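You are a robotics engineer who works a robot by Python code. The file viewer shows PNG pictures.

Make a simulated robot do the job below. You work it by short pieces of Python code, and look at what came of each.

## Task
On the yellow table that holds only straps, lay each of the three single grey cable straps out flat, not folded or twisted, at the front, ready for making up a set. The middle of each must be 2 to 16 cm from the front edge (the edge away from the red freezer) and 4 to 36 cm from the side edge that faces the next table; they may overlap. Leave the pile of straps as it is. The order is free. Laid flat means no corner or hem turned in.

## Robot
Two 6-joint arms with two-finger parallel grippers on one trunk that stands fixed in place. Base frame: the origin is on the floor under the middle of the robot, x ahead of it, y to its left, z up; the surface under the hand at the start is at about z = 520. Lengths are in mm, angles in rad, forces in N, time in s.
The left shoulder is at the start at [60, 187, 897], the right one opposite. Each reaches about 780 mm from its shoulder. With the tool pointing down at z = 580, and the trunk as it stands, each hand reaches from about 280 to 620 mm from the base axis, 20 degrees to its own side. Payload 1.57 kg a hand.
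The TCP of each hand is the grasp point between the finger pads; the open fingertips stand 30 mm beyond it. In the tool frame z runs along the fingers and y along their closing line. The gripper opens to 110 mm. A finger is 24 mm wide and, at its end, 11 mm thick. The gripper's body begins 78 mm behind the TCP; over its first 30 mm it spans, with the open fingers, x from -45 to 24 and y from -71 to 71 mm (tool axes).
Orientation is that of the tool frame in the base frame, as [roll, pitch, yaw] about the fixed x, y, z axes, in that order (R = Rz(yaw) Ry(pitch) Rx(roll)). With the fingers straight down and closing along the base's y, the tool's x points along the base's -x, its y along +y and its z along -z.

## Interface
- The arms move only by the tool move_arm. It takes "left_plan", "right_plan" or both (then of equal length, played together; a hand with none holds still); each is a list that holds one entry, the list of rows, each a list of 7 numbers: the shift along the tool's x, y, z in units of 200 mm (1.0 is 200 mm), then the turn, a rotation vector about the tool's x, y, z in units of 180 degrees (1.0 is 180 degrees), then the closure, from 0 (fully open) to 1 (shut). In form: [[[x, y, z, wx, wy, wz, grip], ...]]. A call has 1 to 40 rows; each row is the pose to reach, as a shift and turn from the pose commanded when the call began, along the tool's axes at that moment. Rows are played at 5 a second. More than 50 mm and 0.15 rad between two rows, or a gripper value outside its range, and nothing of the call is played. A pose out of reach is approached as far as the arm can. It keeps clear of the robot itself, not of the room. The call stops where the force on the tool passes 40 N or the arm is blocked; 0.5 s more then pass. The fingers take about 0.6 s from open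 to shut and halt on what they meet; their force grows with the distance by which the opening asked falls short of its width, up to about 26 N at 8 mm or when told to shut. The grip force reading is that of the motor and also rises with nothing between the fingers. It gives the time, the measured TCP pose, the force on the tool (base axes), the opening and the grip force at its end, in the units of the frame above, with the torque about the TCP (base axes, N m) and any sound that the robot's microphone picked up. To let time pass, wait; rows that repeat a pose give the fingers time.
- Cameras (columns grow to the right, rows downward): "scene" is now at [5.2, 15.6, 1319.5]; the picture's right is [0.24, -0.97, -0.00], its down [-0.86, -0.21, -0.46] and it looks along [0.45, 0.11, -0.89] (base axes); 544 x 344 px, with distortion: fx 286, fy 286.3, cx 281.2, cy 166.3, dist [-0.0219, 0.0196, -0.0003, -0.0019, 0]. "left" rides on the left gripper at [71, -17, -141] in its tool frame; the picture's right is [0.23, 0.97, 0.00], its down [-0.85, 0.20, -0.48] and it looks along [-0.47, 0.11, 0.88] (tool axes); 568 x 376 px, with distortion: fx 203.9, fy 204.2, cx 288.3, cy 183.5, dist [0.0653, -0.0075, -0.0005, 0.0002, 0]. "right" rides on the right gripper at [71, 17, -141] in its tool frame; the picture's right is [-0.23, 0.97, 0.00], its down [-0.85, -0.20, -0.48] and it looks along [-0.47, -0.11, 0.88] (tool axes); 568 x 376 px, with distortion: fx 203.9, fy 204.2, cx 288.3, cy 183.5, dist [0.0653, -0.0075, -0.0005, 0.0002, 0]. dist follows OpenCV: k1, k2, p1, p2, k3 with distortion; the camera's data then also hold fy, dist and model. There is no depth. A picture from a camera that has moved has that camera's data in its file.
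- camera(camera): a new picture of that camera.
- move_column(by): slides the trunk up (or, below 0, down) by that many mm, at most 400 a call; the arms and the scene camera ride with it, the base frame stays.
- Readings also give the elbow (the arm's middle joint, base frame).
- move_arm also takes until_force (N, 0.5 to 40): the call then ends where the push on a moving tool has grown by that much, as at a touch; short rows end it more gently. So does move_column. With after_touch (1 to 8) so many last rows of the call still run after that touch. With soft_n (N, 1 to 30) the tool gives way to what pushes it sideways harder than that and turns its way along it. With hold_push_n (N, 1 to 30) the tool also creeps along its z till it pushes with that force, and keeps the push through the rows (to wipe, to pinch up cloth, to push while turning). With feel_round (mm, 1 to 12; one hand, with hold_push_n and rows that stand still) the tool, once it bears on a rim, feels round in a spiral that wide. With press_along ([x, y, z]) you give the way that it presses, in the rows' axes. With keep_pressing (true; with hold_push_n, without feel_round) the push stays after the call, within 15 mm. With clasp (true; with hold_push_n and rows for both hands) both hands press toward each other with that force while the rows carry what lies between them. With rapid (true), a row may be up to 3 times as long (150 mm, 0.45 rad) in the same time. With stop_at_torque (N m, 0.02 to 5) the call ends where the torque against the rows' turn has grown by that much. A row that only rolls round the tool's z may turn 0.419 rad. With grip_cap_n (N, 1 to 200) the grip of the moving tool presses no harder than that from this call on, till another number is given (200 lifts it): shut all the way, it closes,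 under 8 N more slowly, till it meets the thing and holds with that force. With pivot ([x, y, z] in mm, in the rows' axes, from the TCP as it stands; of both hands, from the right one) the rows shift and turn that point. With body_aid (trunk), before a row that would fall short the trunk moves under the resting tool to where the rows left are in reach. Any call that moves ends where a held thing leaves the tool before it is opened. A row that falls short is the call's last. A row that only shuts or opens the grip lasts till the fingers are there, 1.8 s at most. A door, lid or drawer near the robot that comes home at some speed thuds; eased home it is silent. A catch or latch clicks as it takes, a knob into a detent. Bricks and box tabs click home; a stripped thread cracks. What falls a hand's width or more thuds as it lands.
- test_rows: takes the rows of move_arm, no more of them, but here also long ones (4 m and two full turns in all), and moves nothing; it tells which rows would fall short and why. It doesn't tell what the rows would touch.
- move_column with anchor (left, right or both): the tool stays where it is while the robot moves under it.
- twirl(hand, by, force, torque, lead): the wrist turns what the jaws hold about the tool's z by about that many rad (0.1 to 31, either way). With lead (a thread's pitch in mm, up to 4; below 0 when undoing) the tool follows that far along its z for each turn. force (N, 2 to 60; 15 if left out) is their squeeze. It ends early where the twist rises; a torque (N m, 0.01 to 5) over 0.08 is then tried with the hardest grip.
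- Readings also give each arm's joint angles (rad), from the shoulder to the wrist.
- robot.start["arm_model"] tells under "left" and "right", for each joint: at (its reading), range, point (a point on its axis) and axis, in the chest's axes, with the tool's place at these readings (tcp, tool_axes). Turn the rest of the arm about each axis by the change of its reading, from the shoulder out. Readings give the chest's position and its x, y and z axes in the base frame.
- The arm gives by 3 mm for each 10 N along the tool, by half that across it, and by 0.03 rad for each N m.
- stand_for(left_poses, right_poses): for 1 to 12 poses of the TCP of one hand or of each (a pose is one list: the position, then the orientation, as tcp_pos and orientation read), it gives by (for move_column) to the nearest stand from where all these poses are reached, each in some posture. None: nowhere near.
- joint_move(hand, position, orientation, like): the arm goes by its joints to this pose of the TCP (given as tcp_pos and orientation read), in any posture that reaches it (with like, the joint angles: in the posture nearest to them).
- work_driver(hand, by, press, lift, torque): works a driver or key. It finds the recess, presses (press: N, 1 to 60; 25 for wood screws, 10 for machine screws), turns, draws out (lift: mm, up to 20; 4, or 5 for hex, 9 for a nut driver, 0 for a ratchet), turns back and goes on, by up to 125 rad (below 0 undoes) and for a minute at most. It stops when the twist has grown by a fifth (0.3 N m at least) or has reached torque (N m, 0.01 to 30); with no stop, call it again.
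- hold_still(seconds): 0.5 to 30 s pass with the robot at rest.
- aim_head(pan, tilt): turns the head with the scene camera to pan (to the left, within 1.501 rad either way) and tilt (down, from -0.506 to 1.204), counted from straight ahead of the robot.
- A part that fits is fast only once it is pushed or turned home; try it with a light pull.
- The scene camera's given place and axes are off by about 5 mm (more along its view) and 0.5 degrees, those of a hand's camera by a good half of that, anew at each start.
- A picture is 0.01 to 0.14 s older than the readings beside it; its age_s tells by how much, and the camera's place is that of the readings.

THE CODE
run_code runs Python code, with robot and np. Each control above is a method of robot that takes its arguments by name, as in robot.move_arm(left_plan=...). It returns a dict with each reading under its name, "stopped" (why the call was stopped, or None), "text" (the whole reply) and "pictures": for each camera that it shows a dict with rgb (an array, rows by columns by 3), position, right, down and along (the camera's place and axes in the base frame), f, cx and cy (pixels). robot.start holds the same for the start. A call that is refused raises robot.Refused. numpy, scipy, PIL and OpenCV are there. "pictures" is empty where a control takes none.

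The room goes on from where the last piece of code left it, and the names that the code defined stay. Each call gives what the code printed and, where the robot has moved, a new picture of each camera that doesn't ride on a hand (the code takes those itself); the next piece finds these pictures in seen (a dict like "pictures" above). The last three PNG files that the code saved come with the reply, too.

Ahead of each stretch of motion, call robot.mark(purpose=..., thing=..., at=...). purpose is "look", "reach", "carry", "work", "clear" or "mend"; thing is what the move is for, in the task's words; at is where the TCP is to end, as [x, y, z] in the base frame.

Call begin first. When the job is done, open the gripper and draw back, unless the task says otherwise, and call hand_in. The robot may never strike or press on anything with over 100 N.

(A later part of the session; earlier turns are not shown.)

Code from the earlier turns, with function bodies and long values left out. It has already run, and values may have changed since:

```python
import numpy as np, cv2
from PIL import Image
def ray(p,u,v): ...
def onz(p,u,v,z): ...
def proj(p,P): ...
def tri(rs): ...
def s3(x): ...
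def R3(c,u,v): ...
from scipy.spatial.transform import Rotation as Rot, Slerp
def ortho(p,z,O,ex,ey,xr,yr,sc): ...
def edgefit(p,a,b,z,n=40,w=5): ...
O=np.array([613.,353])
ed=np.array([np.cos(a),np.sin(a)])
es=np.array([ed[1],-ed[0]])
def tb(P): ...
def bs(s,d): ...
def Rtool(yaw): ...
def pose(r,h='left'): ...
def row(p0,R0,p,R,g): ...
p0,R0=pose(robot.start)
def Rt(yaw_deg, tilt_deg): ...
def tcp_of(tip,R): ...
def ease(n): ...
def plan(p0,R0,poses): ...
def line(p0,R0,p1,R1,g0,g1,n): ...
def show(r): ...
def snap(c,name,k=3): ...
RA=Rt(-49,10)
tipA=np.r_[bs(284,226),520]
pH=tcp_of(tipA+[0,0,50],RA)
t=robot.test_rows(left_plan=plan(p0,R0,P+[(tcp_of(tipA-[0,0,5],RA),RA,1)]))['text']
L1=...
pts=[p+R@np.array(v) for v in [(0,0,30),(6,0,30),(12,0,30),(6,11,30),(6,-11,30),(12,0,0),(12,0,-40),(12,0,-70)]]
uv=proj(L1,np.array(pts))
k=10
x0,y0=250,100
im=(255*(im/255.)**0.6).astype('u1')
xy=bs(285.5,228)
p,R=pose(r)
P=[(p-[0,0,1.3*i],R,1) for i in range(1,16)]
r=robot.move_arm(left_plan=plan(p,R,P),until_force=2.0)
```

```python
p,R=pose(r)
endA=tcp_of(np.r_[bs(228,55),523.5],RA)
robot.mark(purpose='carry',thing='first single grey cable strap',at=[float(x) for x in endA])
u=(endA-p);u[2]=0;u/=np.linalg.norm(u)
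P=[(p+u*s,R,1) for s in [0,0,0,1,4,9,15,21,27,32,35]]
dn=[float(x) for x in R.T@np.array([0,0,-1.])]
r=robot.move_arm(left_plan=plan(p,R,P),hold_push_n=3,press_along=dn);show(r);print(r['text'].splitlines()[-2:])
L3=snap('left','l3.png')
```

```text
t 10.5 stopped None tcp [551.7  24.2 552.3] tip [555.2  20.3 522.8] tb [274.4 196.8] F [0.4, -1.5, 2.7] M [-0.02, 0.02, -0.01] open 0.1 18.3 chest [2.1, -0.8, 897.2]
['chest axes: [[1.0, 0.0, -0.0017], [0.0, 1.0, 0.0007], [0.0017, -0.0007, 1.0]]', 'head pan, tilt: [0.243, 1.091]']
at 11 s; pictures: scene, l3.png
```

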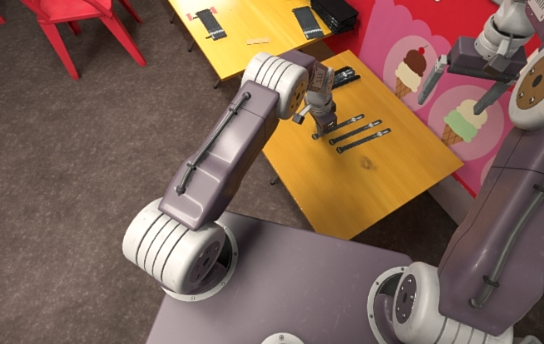

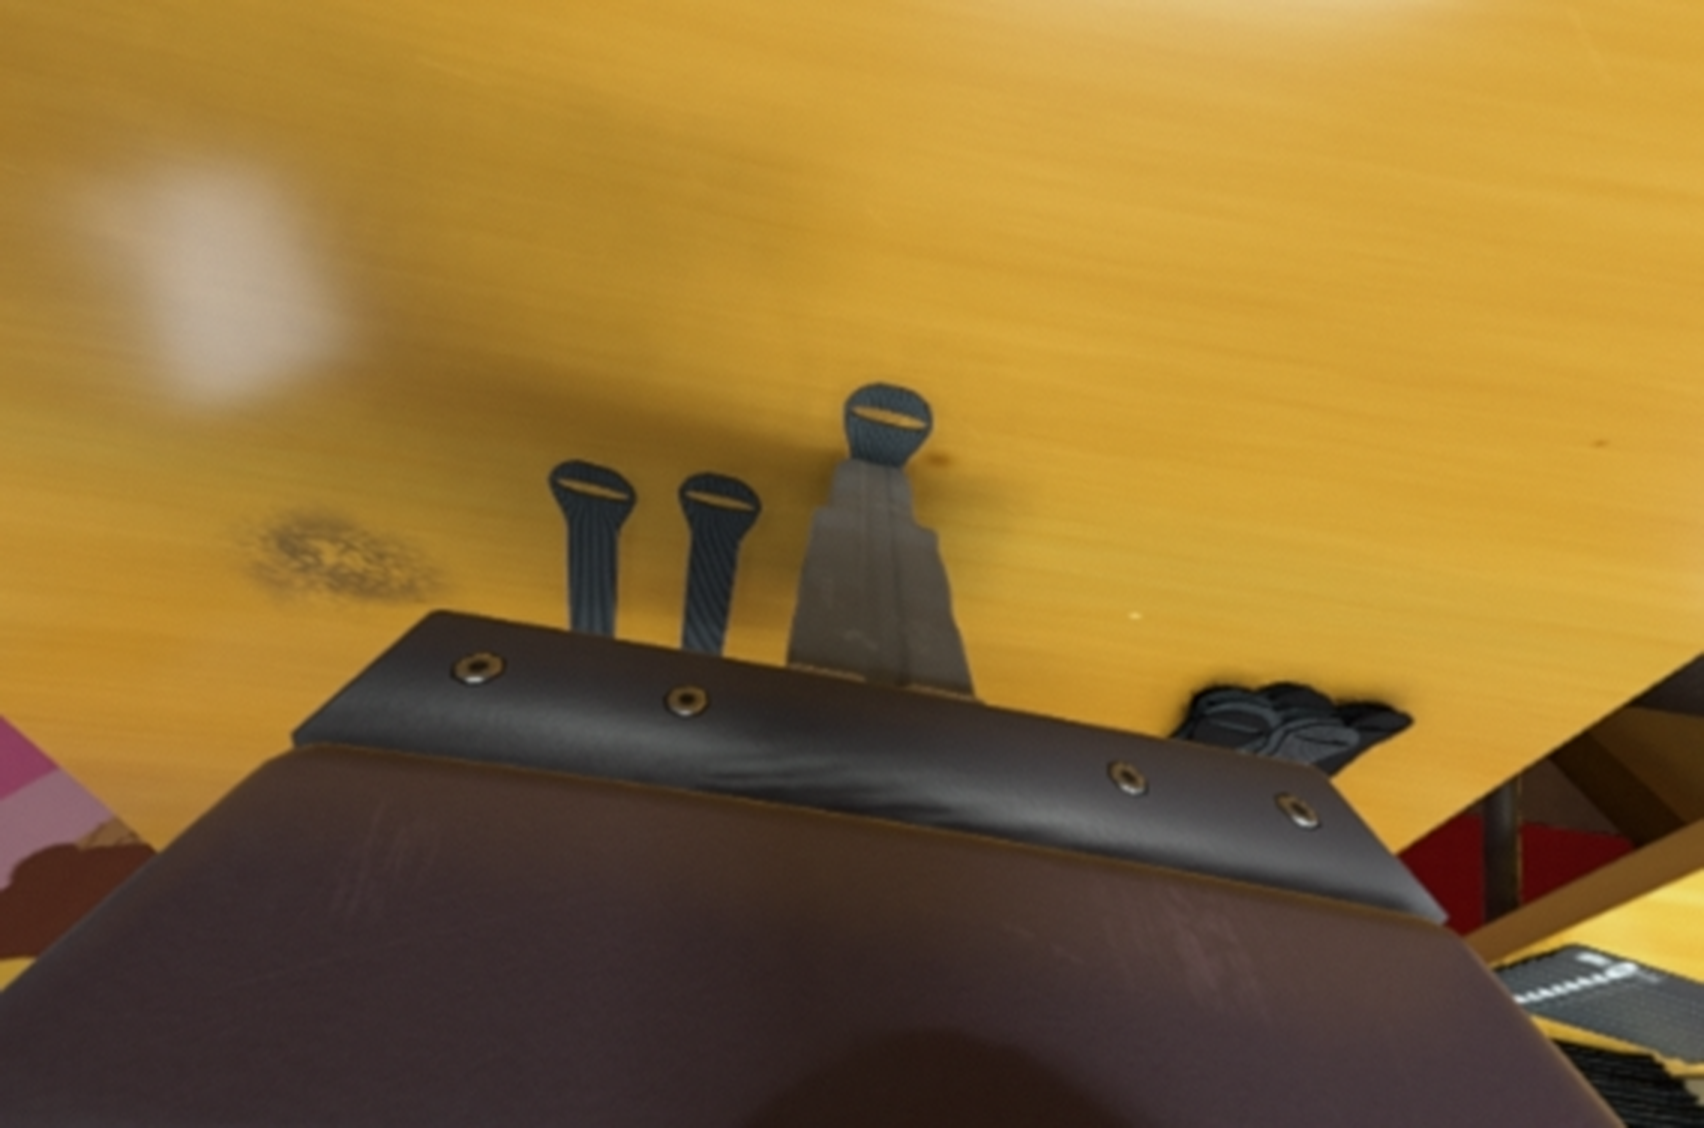

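```python
def trap(n,a=4):
    v=np.minimum(np.minimum(np.arange(1,n+1),np.arange(n,0,-1))/a,1.0); return np.cumsum(v)/v.sum()
p,R=pose(r)
D=endA-p;D[2]=0
P=[(p+D*s,R,1) for s in trap(17)]
dn=[float(x) for x in R.T@np.array([0,0,-1.])]
r=robot.move_arm(left_plan=plan(p,R,P),hold_push_n=3,press_along=dn);show(r)
L4=snap('left','l4.png')
S=robot.camera(camera='scene')['pictures']['scene']
Image.fromarray(np.hstack([ortho(q,522,O,es,-ed,(-20,430),(-480,40),2) for q in (S,L4)])).save('o4.png')
```

```text
t 14.3 stopped None tcp [485.8 159.3 554.2] tip [489.4 155.4 524.7] tb [226.7  54.3] F [0.9, -0.8, 1.1] M [-0.01, -0.01, 0.0] open 0.1 19.0 chest [2.2, -0.4, 897.2]
at 14 s; pictures: scene, l4.png, o4.png
```

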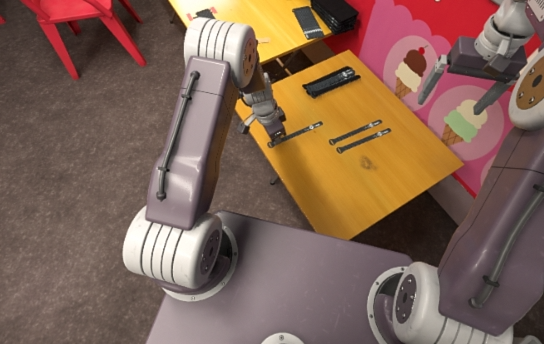

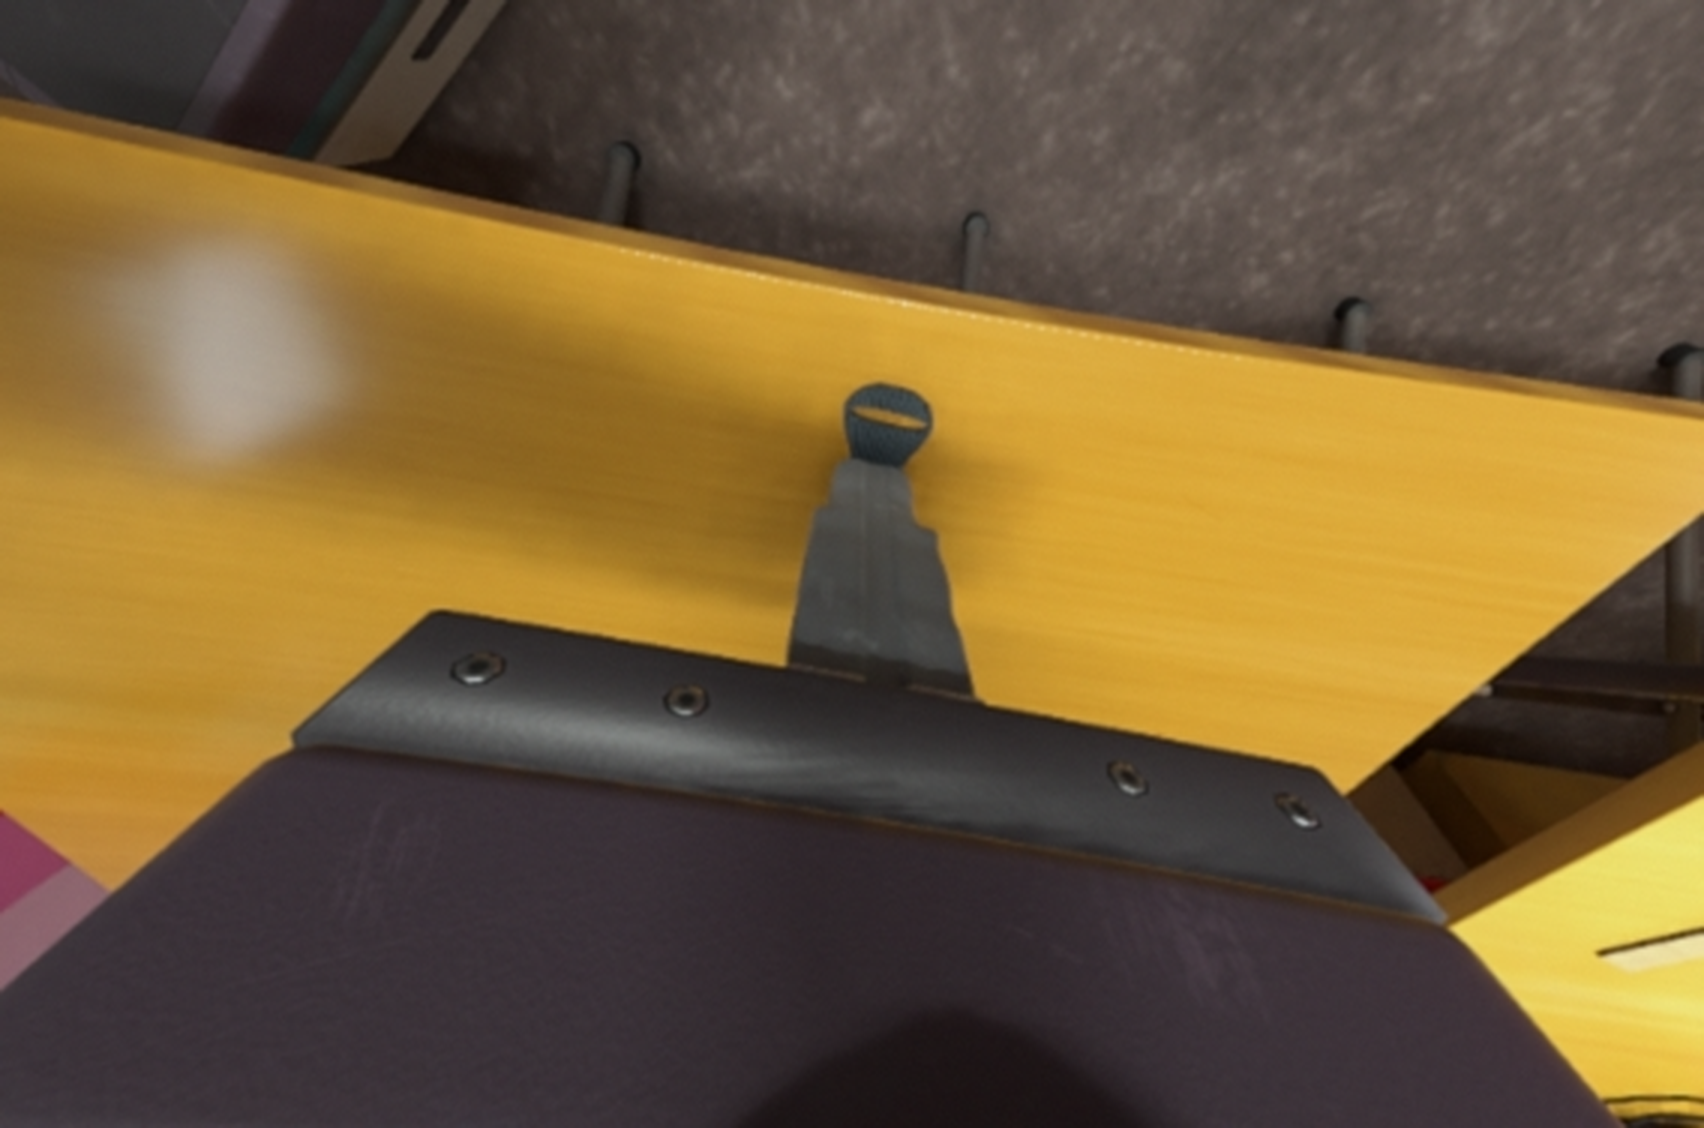

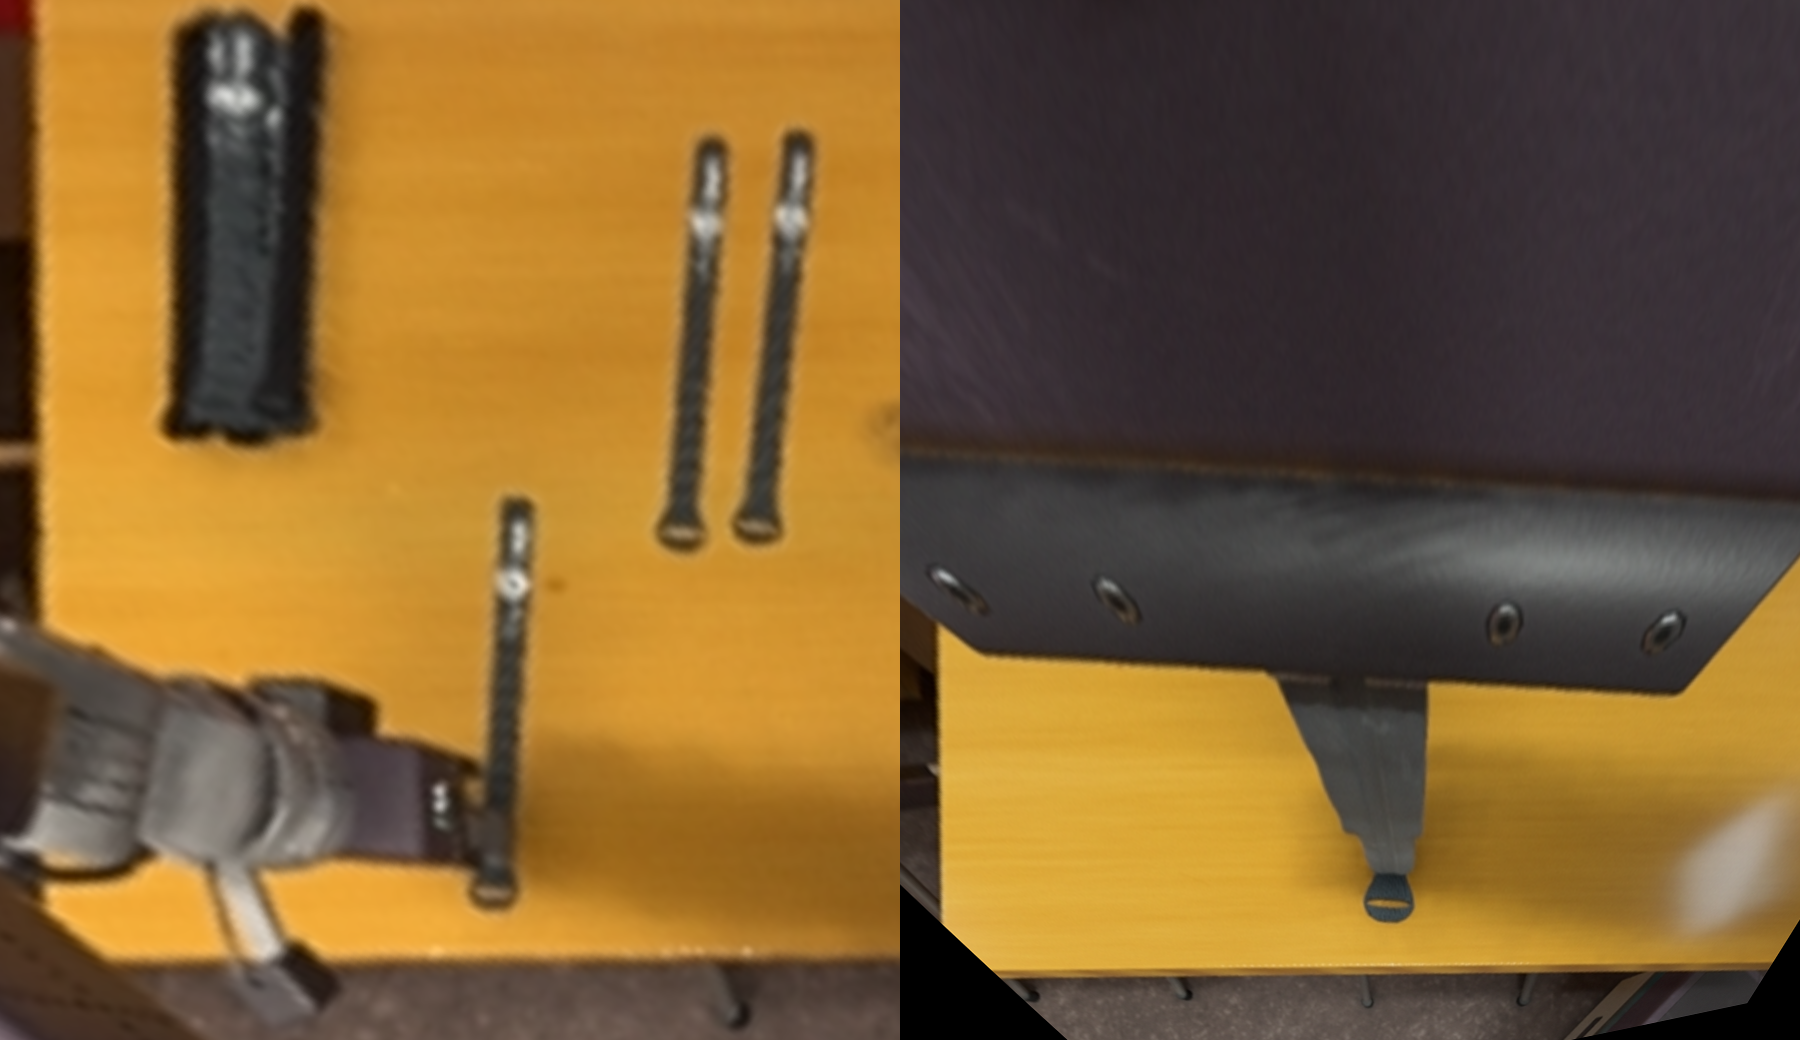

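```python
def arc(p,R,p1,R1,h=45,n=11,g0=1,g1=1):
    c1=p+[0,0,h];c2=p1+[0,0,h*0.8];sl=Slerp([0,1],Rot.from_matrix([R,R1]))
    out=[]
    for t in np.clip(trap(n,2),0,1):
        e=min(1,t*t*(3-2*t))
        out.append(((1-t)**3*p+3*t*(1-t)**2*c1+3*t*t*(1-t)*c2+t**3*p1,sl(e).as_matrix(),g0+(g1-g0)*e))
    return out
p,R=pose(r)
RB=Rt(-49.8,10)
robot.mark(purpose='reach',thing='second single grey cable strap',at=[float(x) for x in tcp_of(np.r_[bs(321,233),523],RB)])
r=robot.move_arm(left_plan=plan(p,R,arc(p,R,tcp_of(np.r_[bs(321,233),531],RB),RB)));show(r)
L5=snap('left','l5.png')
```

```text
t 16.9 stopped None tcp [544.7 -35.5 558.6] tip [548.  -39.4 529. ] tb [321.4 234.3] F [0.4, -1.3, 0.3] M [-0.02, 0.02, -0.01] open 0.1 19.4 chest [2.4, -0.9, 897.2]
at 17 s; pictures: scene, l5.png
```

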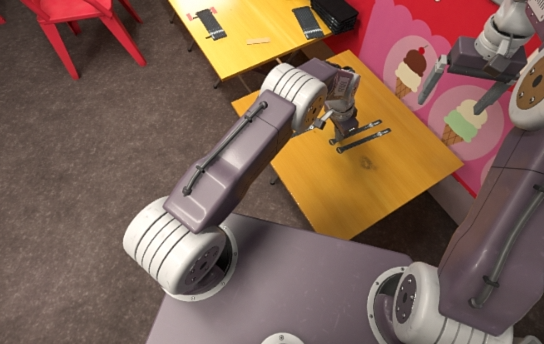

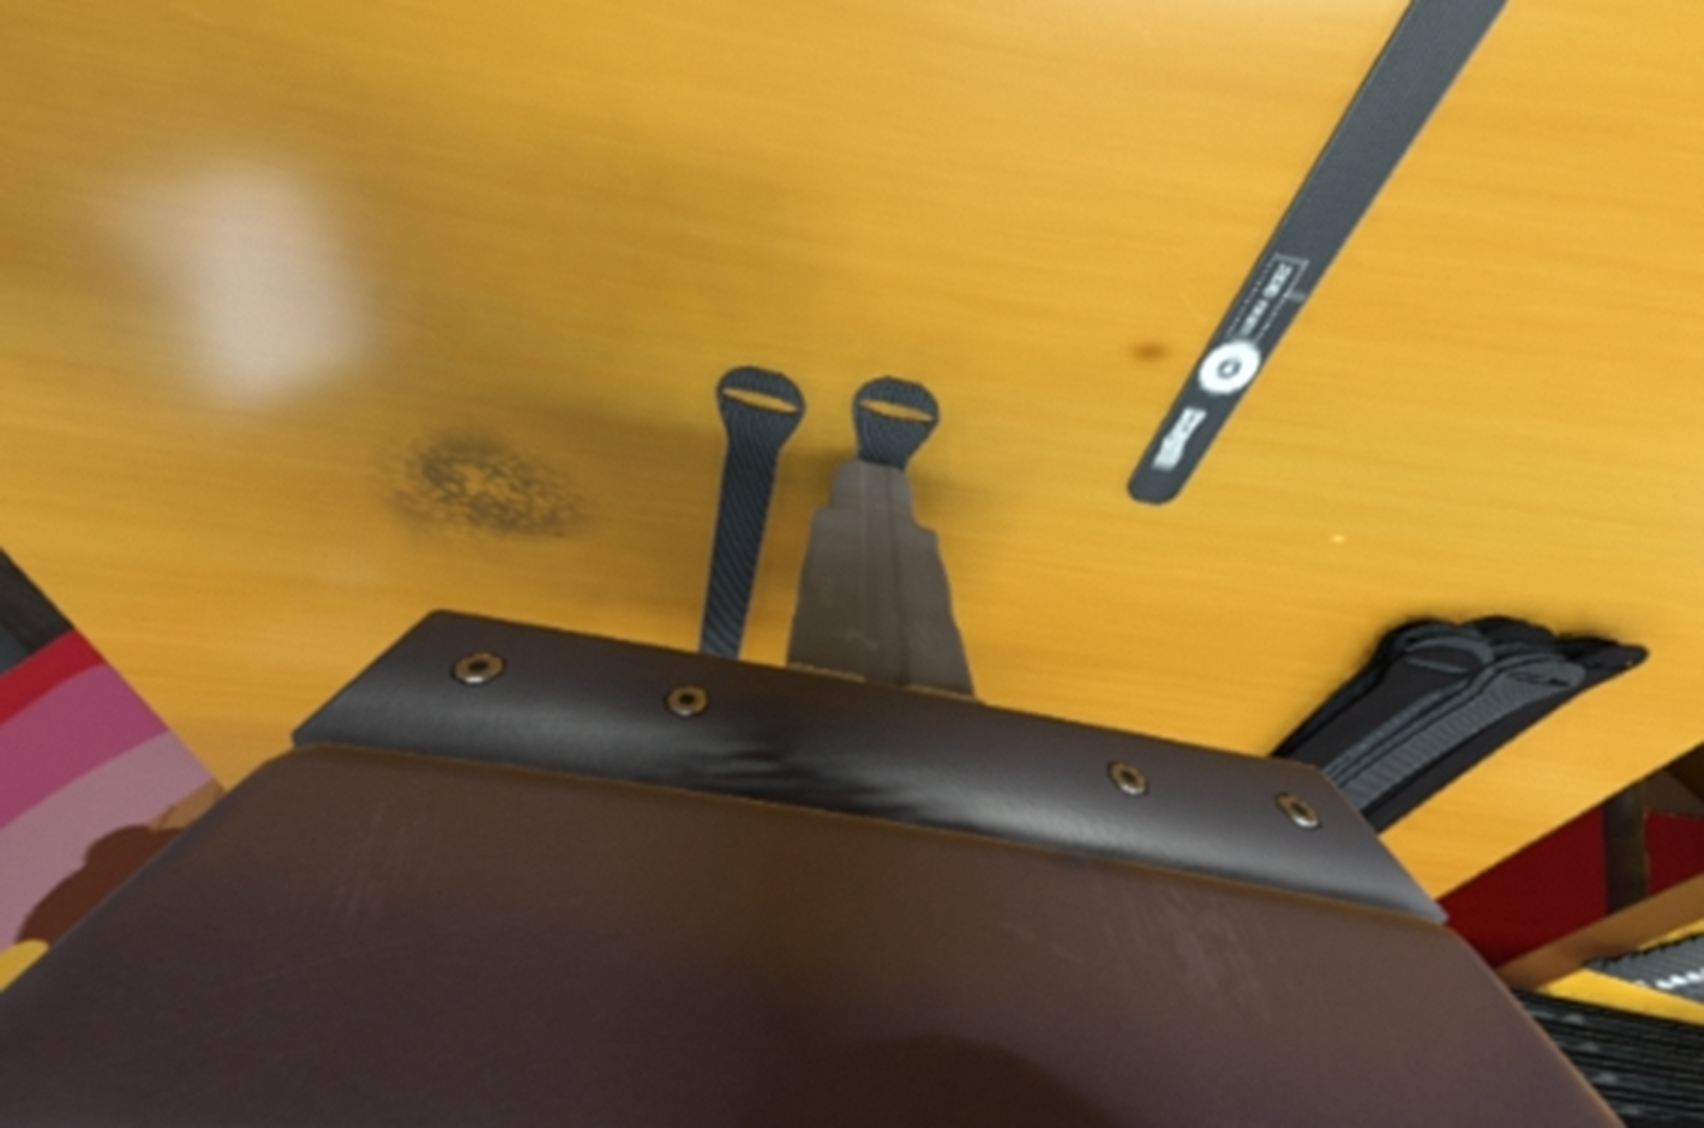

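```python
def touch_and_draw(r,ds,s_end,thing):
    p,R=pose(r)
    P=[(p+np.r_[es*ds*min(1,i/2),-1.3*i],R,1) for i in range(1,12)]
    r=robot.move_arm(left_plan=plan(p,R,P),until_force=2.0);show(r)
    p,R=pose(r)
    if not r['stopped'] or abs((p+30*R[:,2])[2]-523.3)>2.5: return r
    end=tcp_of(np.r_[bs(s_end,55),523.5],R)
    robot.mark(purpose='carry',thing=thing,at=[float(x) for x in end])
    D=end-p;D[2]=0
    P=[(p,R,1)]*3+[(p+D*s,R,1) for s in trap(22,5)]
    r=robot.move_arm(left_plan=plan(p,R,P),hold_push_n=3,press_along=[float(x) for x in R.T@np.array([0,0,-1.])]);show(r)
    return r
r=touch_and_draw(r,-2.5,264,'second single grey cable strap')
L6=snap('left','l6.png')
S=robot.camera(camera='scene')['pictures']['scene']
Image.fromarray(np.hstack([ortho(q,522,O,es,-ed,(-20,430),(-480,40),2) for q in (S,L6)])).save('o6.png')
```

```text
t 18.6 stopped stopped in row 6 (left hand): the force on the tool changed by as much as was asked; the commanded pose now lies on the row's line, as far along as the tool got tcp [545.2 -32.3 553.4] tip [548.5 -36.2 523.8] tb [318.8 232.4] F [0.3, 0.0, 0.7] M [0.02, 0.03, 0.01] open 0.1 19.4 chest [2.4, -0.9, 897.2]
t 24.2 stopped None tcp [460.3 131.1 553.5] tip [463.6 127.1 524. ] tb [264.9  56.4] F [0.0, -1.3, 3.2] M [-0.03, -0.04, 0.02] open 0.1 19.2 chest [2.1, -0.6, 897.2]
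at 24 s; pictures: scene, l6.png, o6.png
```

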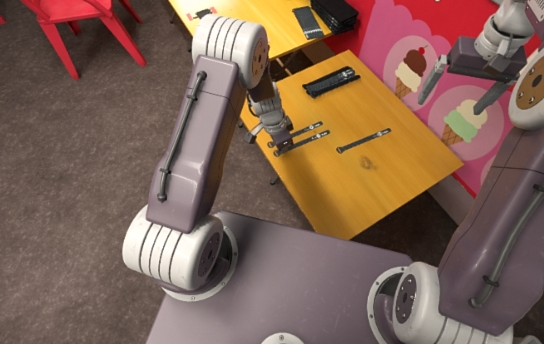

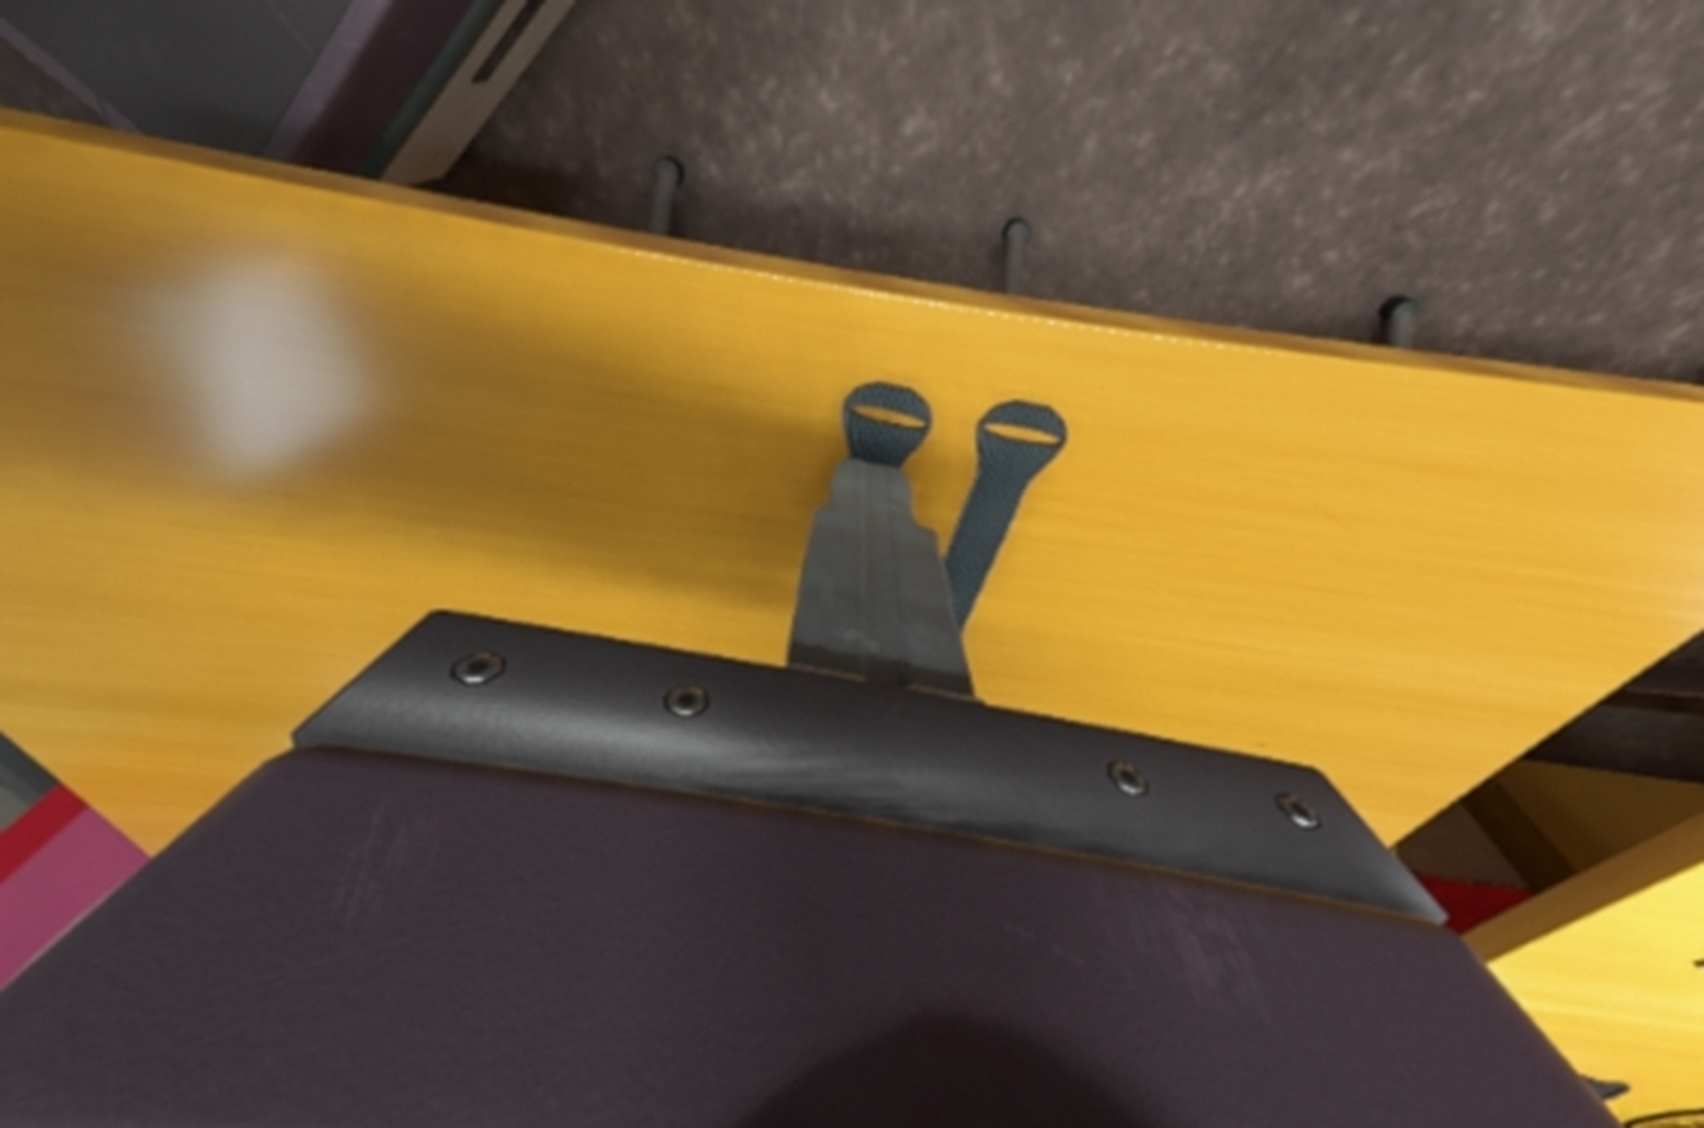

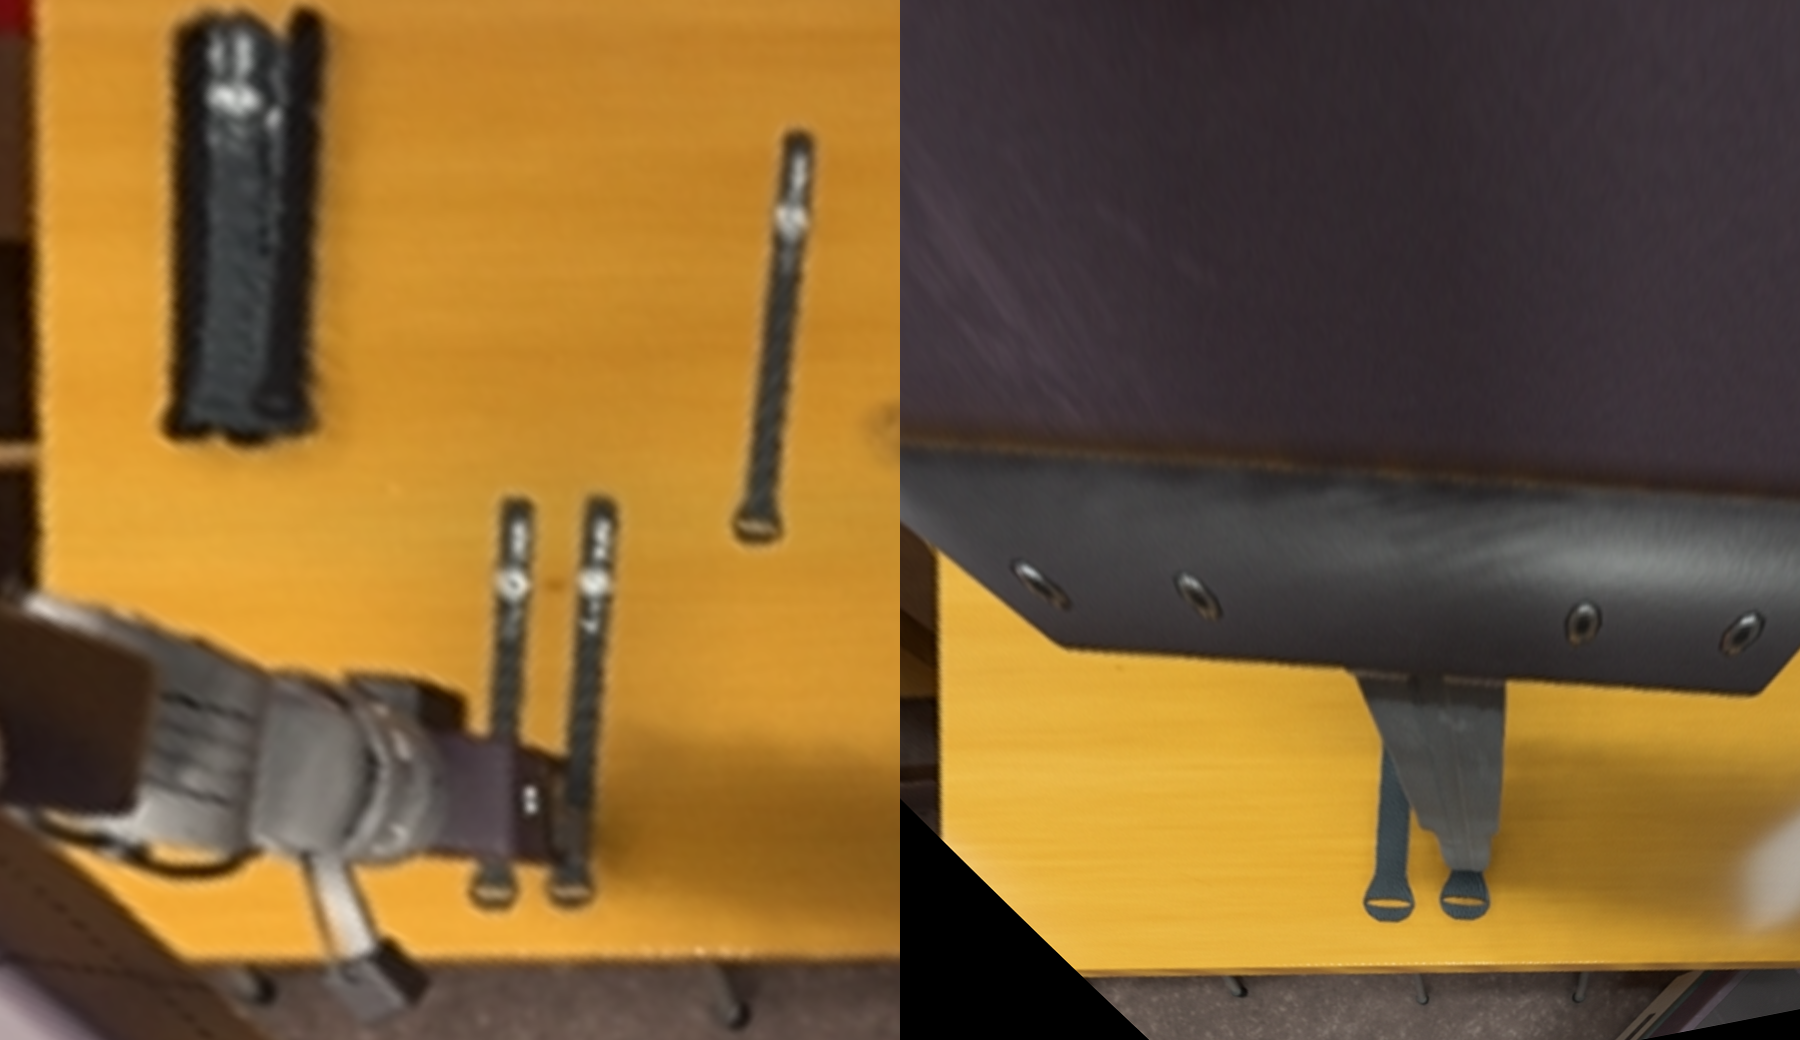

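```python
p,R=pose(r)
RC=Rt(-51,10)
robot.mark(purpose='reach',thing='third single grey cable strap',at=[float(x) for x in tcp_of(np.r_[bs(358,236),523],RC)])
r=robot.move_arm(left_plan=plan(p,R,arc(p,R,tcp_of(np.r_[bs(358,236),531],RC),RC)));show(r)
L7=snap('left','l7.png')
```

```text
t 26.7 stopped None tcp [520.9 -62.  557.4] tip [523.9 -65.9 527.8] tb [357.1 236.3] F [-0.1, 0.0, -0.7] M [-0.01, -0.01, -0.03] open 0.1 19.2 chest [2.4, -1.0, 897.2]
at 27 s; pictures: scene, l7.png
```

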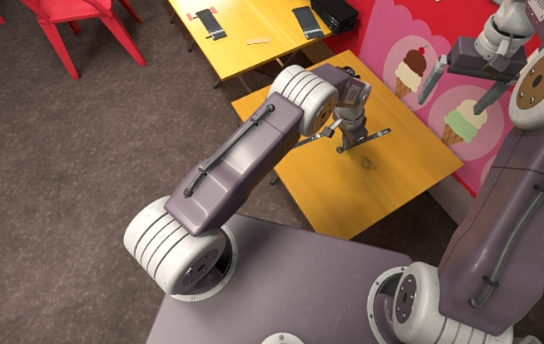

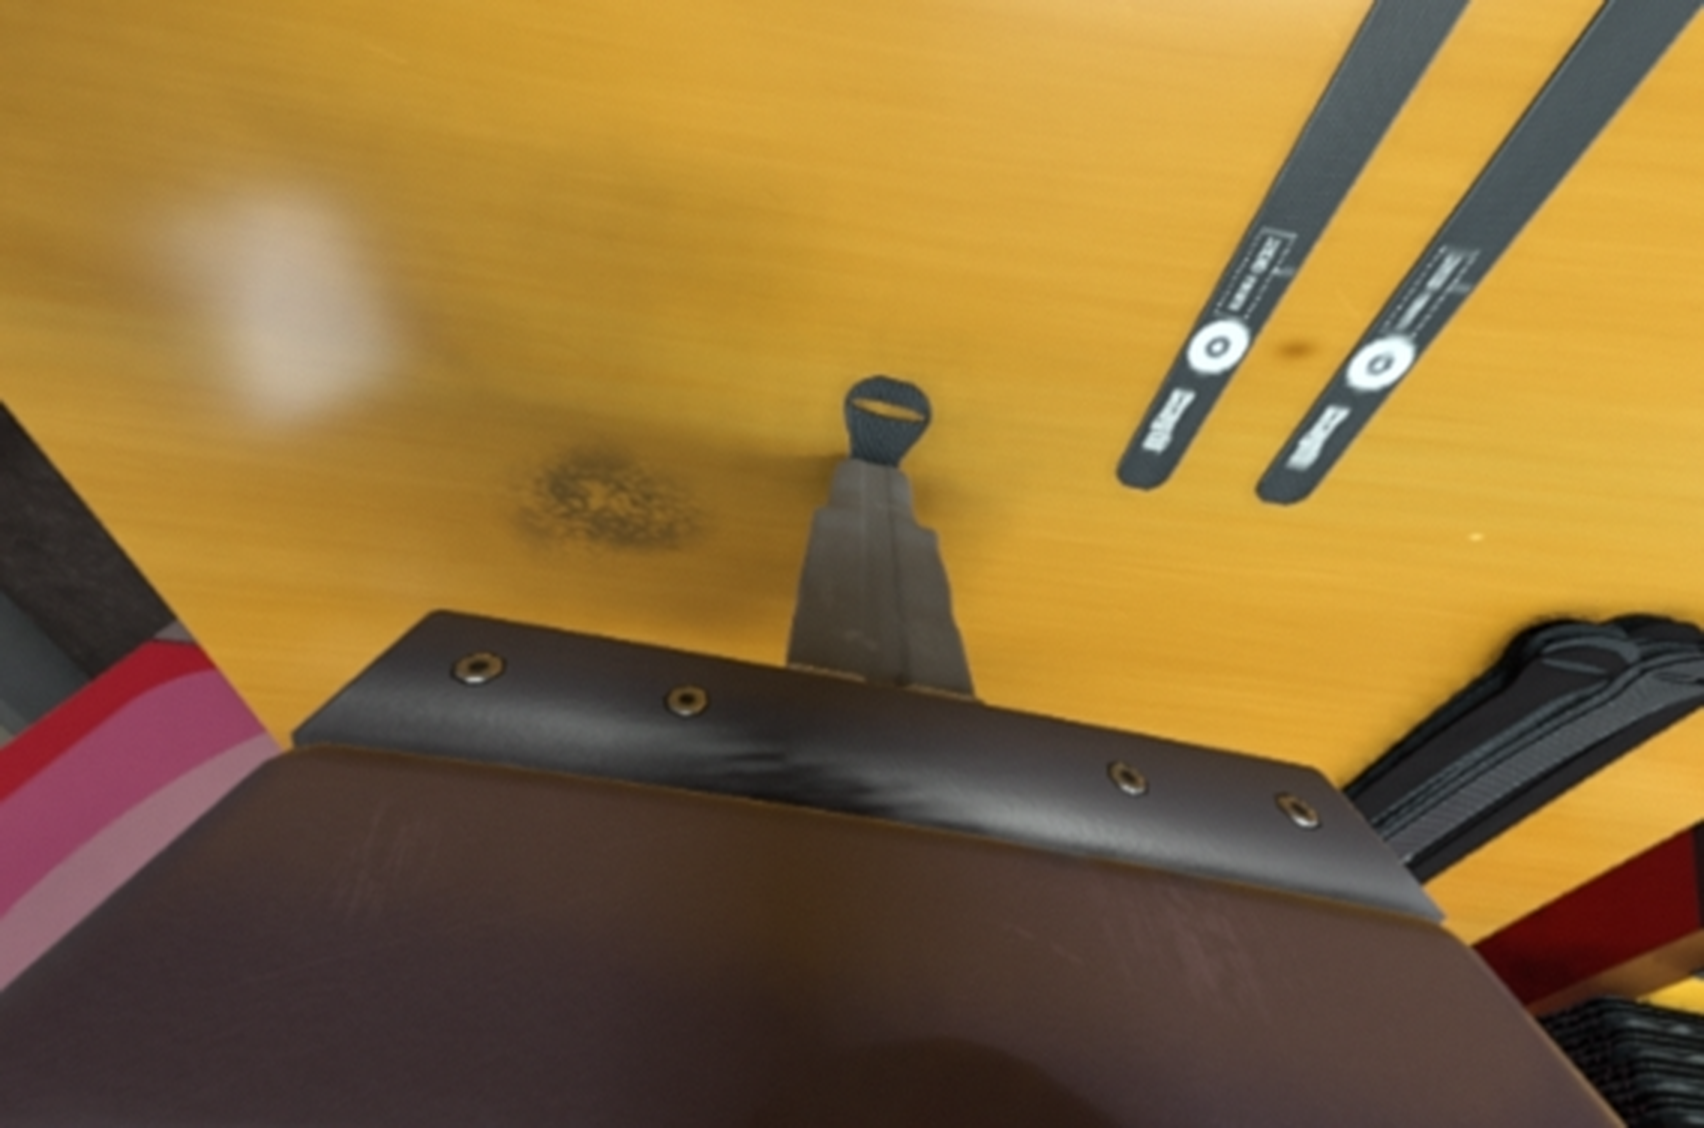

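```python
r=touch_and_draw(r,0,302,'third single grey cable strap')
L8=snap('left','l8.png')
S=robot.camera(camera='scene')['pictures']['scene']
Image.fromarray(np.hstack([ortho(q,522,O,es,-ed,(-20,430),(-480,40),2) for q in (S,L8)])).save('o8.png')
```

```text
t 28.3 stopped stopped in row 6 (left hand): the force on the tool changed by as much as was asked; the commanded pose now lies on the row's line, as far along as the tool got tcp [519.1 -63.  552.3] tip [522.2 -66.9 522.7] tb [359.1 235.9] F [-0.3, 0.3, 0.6] M [0.01, 0.03, -0.01] open 0.1 18.8 chest [2.3, -0.9, 897.2]
t 33.7 stopped None tcp [433.1 105.9 553.2] tip [436.2 101.9 523.6] tb [302.1  55.2] F [0.9, -2.1, 5.0] M [-0.02, -0.02, -0.03] open 0.1 18.9 chest [0.8, -0.0, 897.8]
at 34 s; pictures: scene, l8.png, o8.png
```

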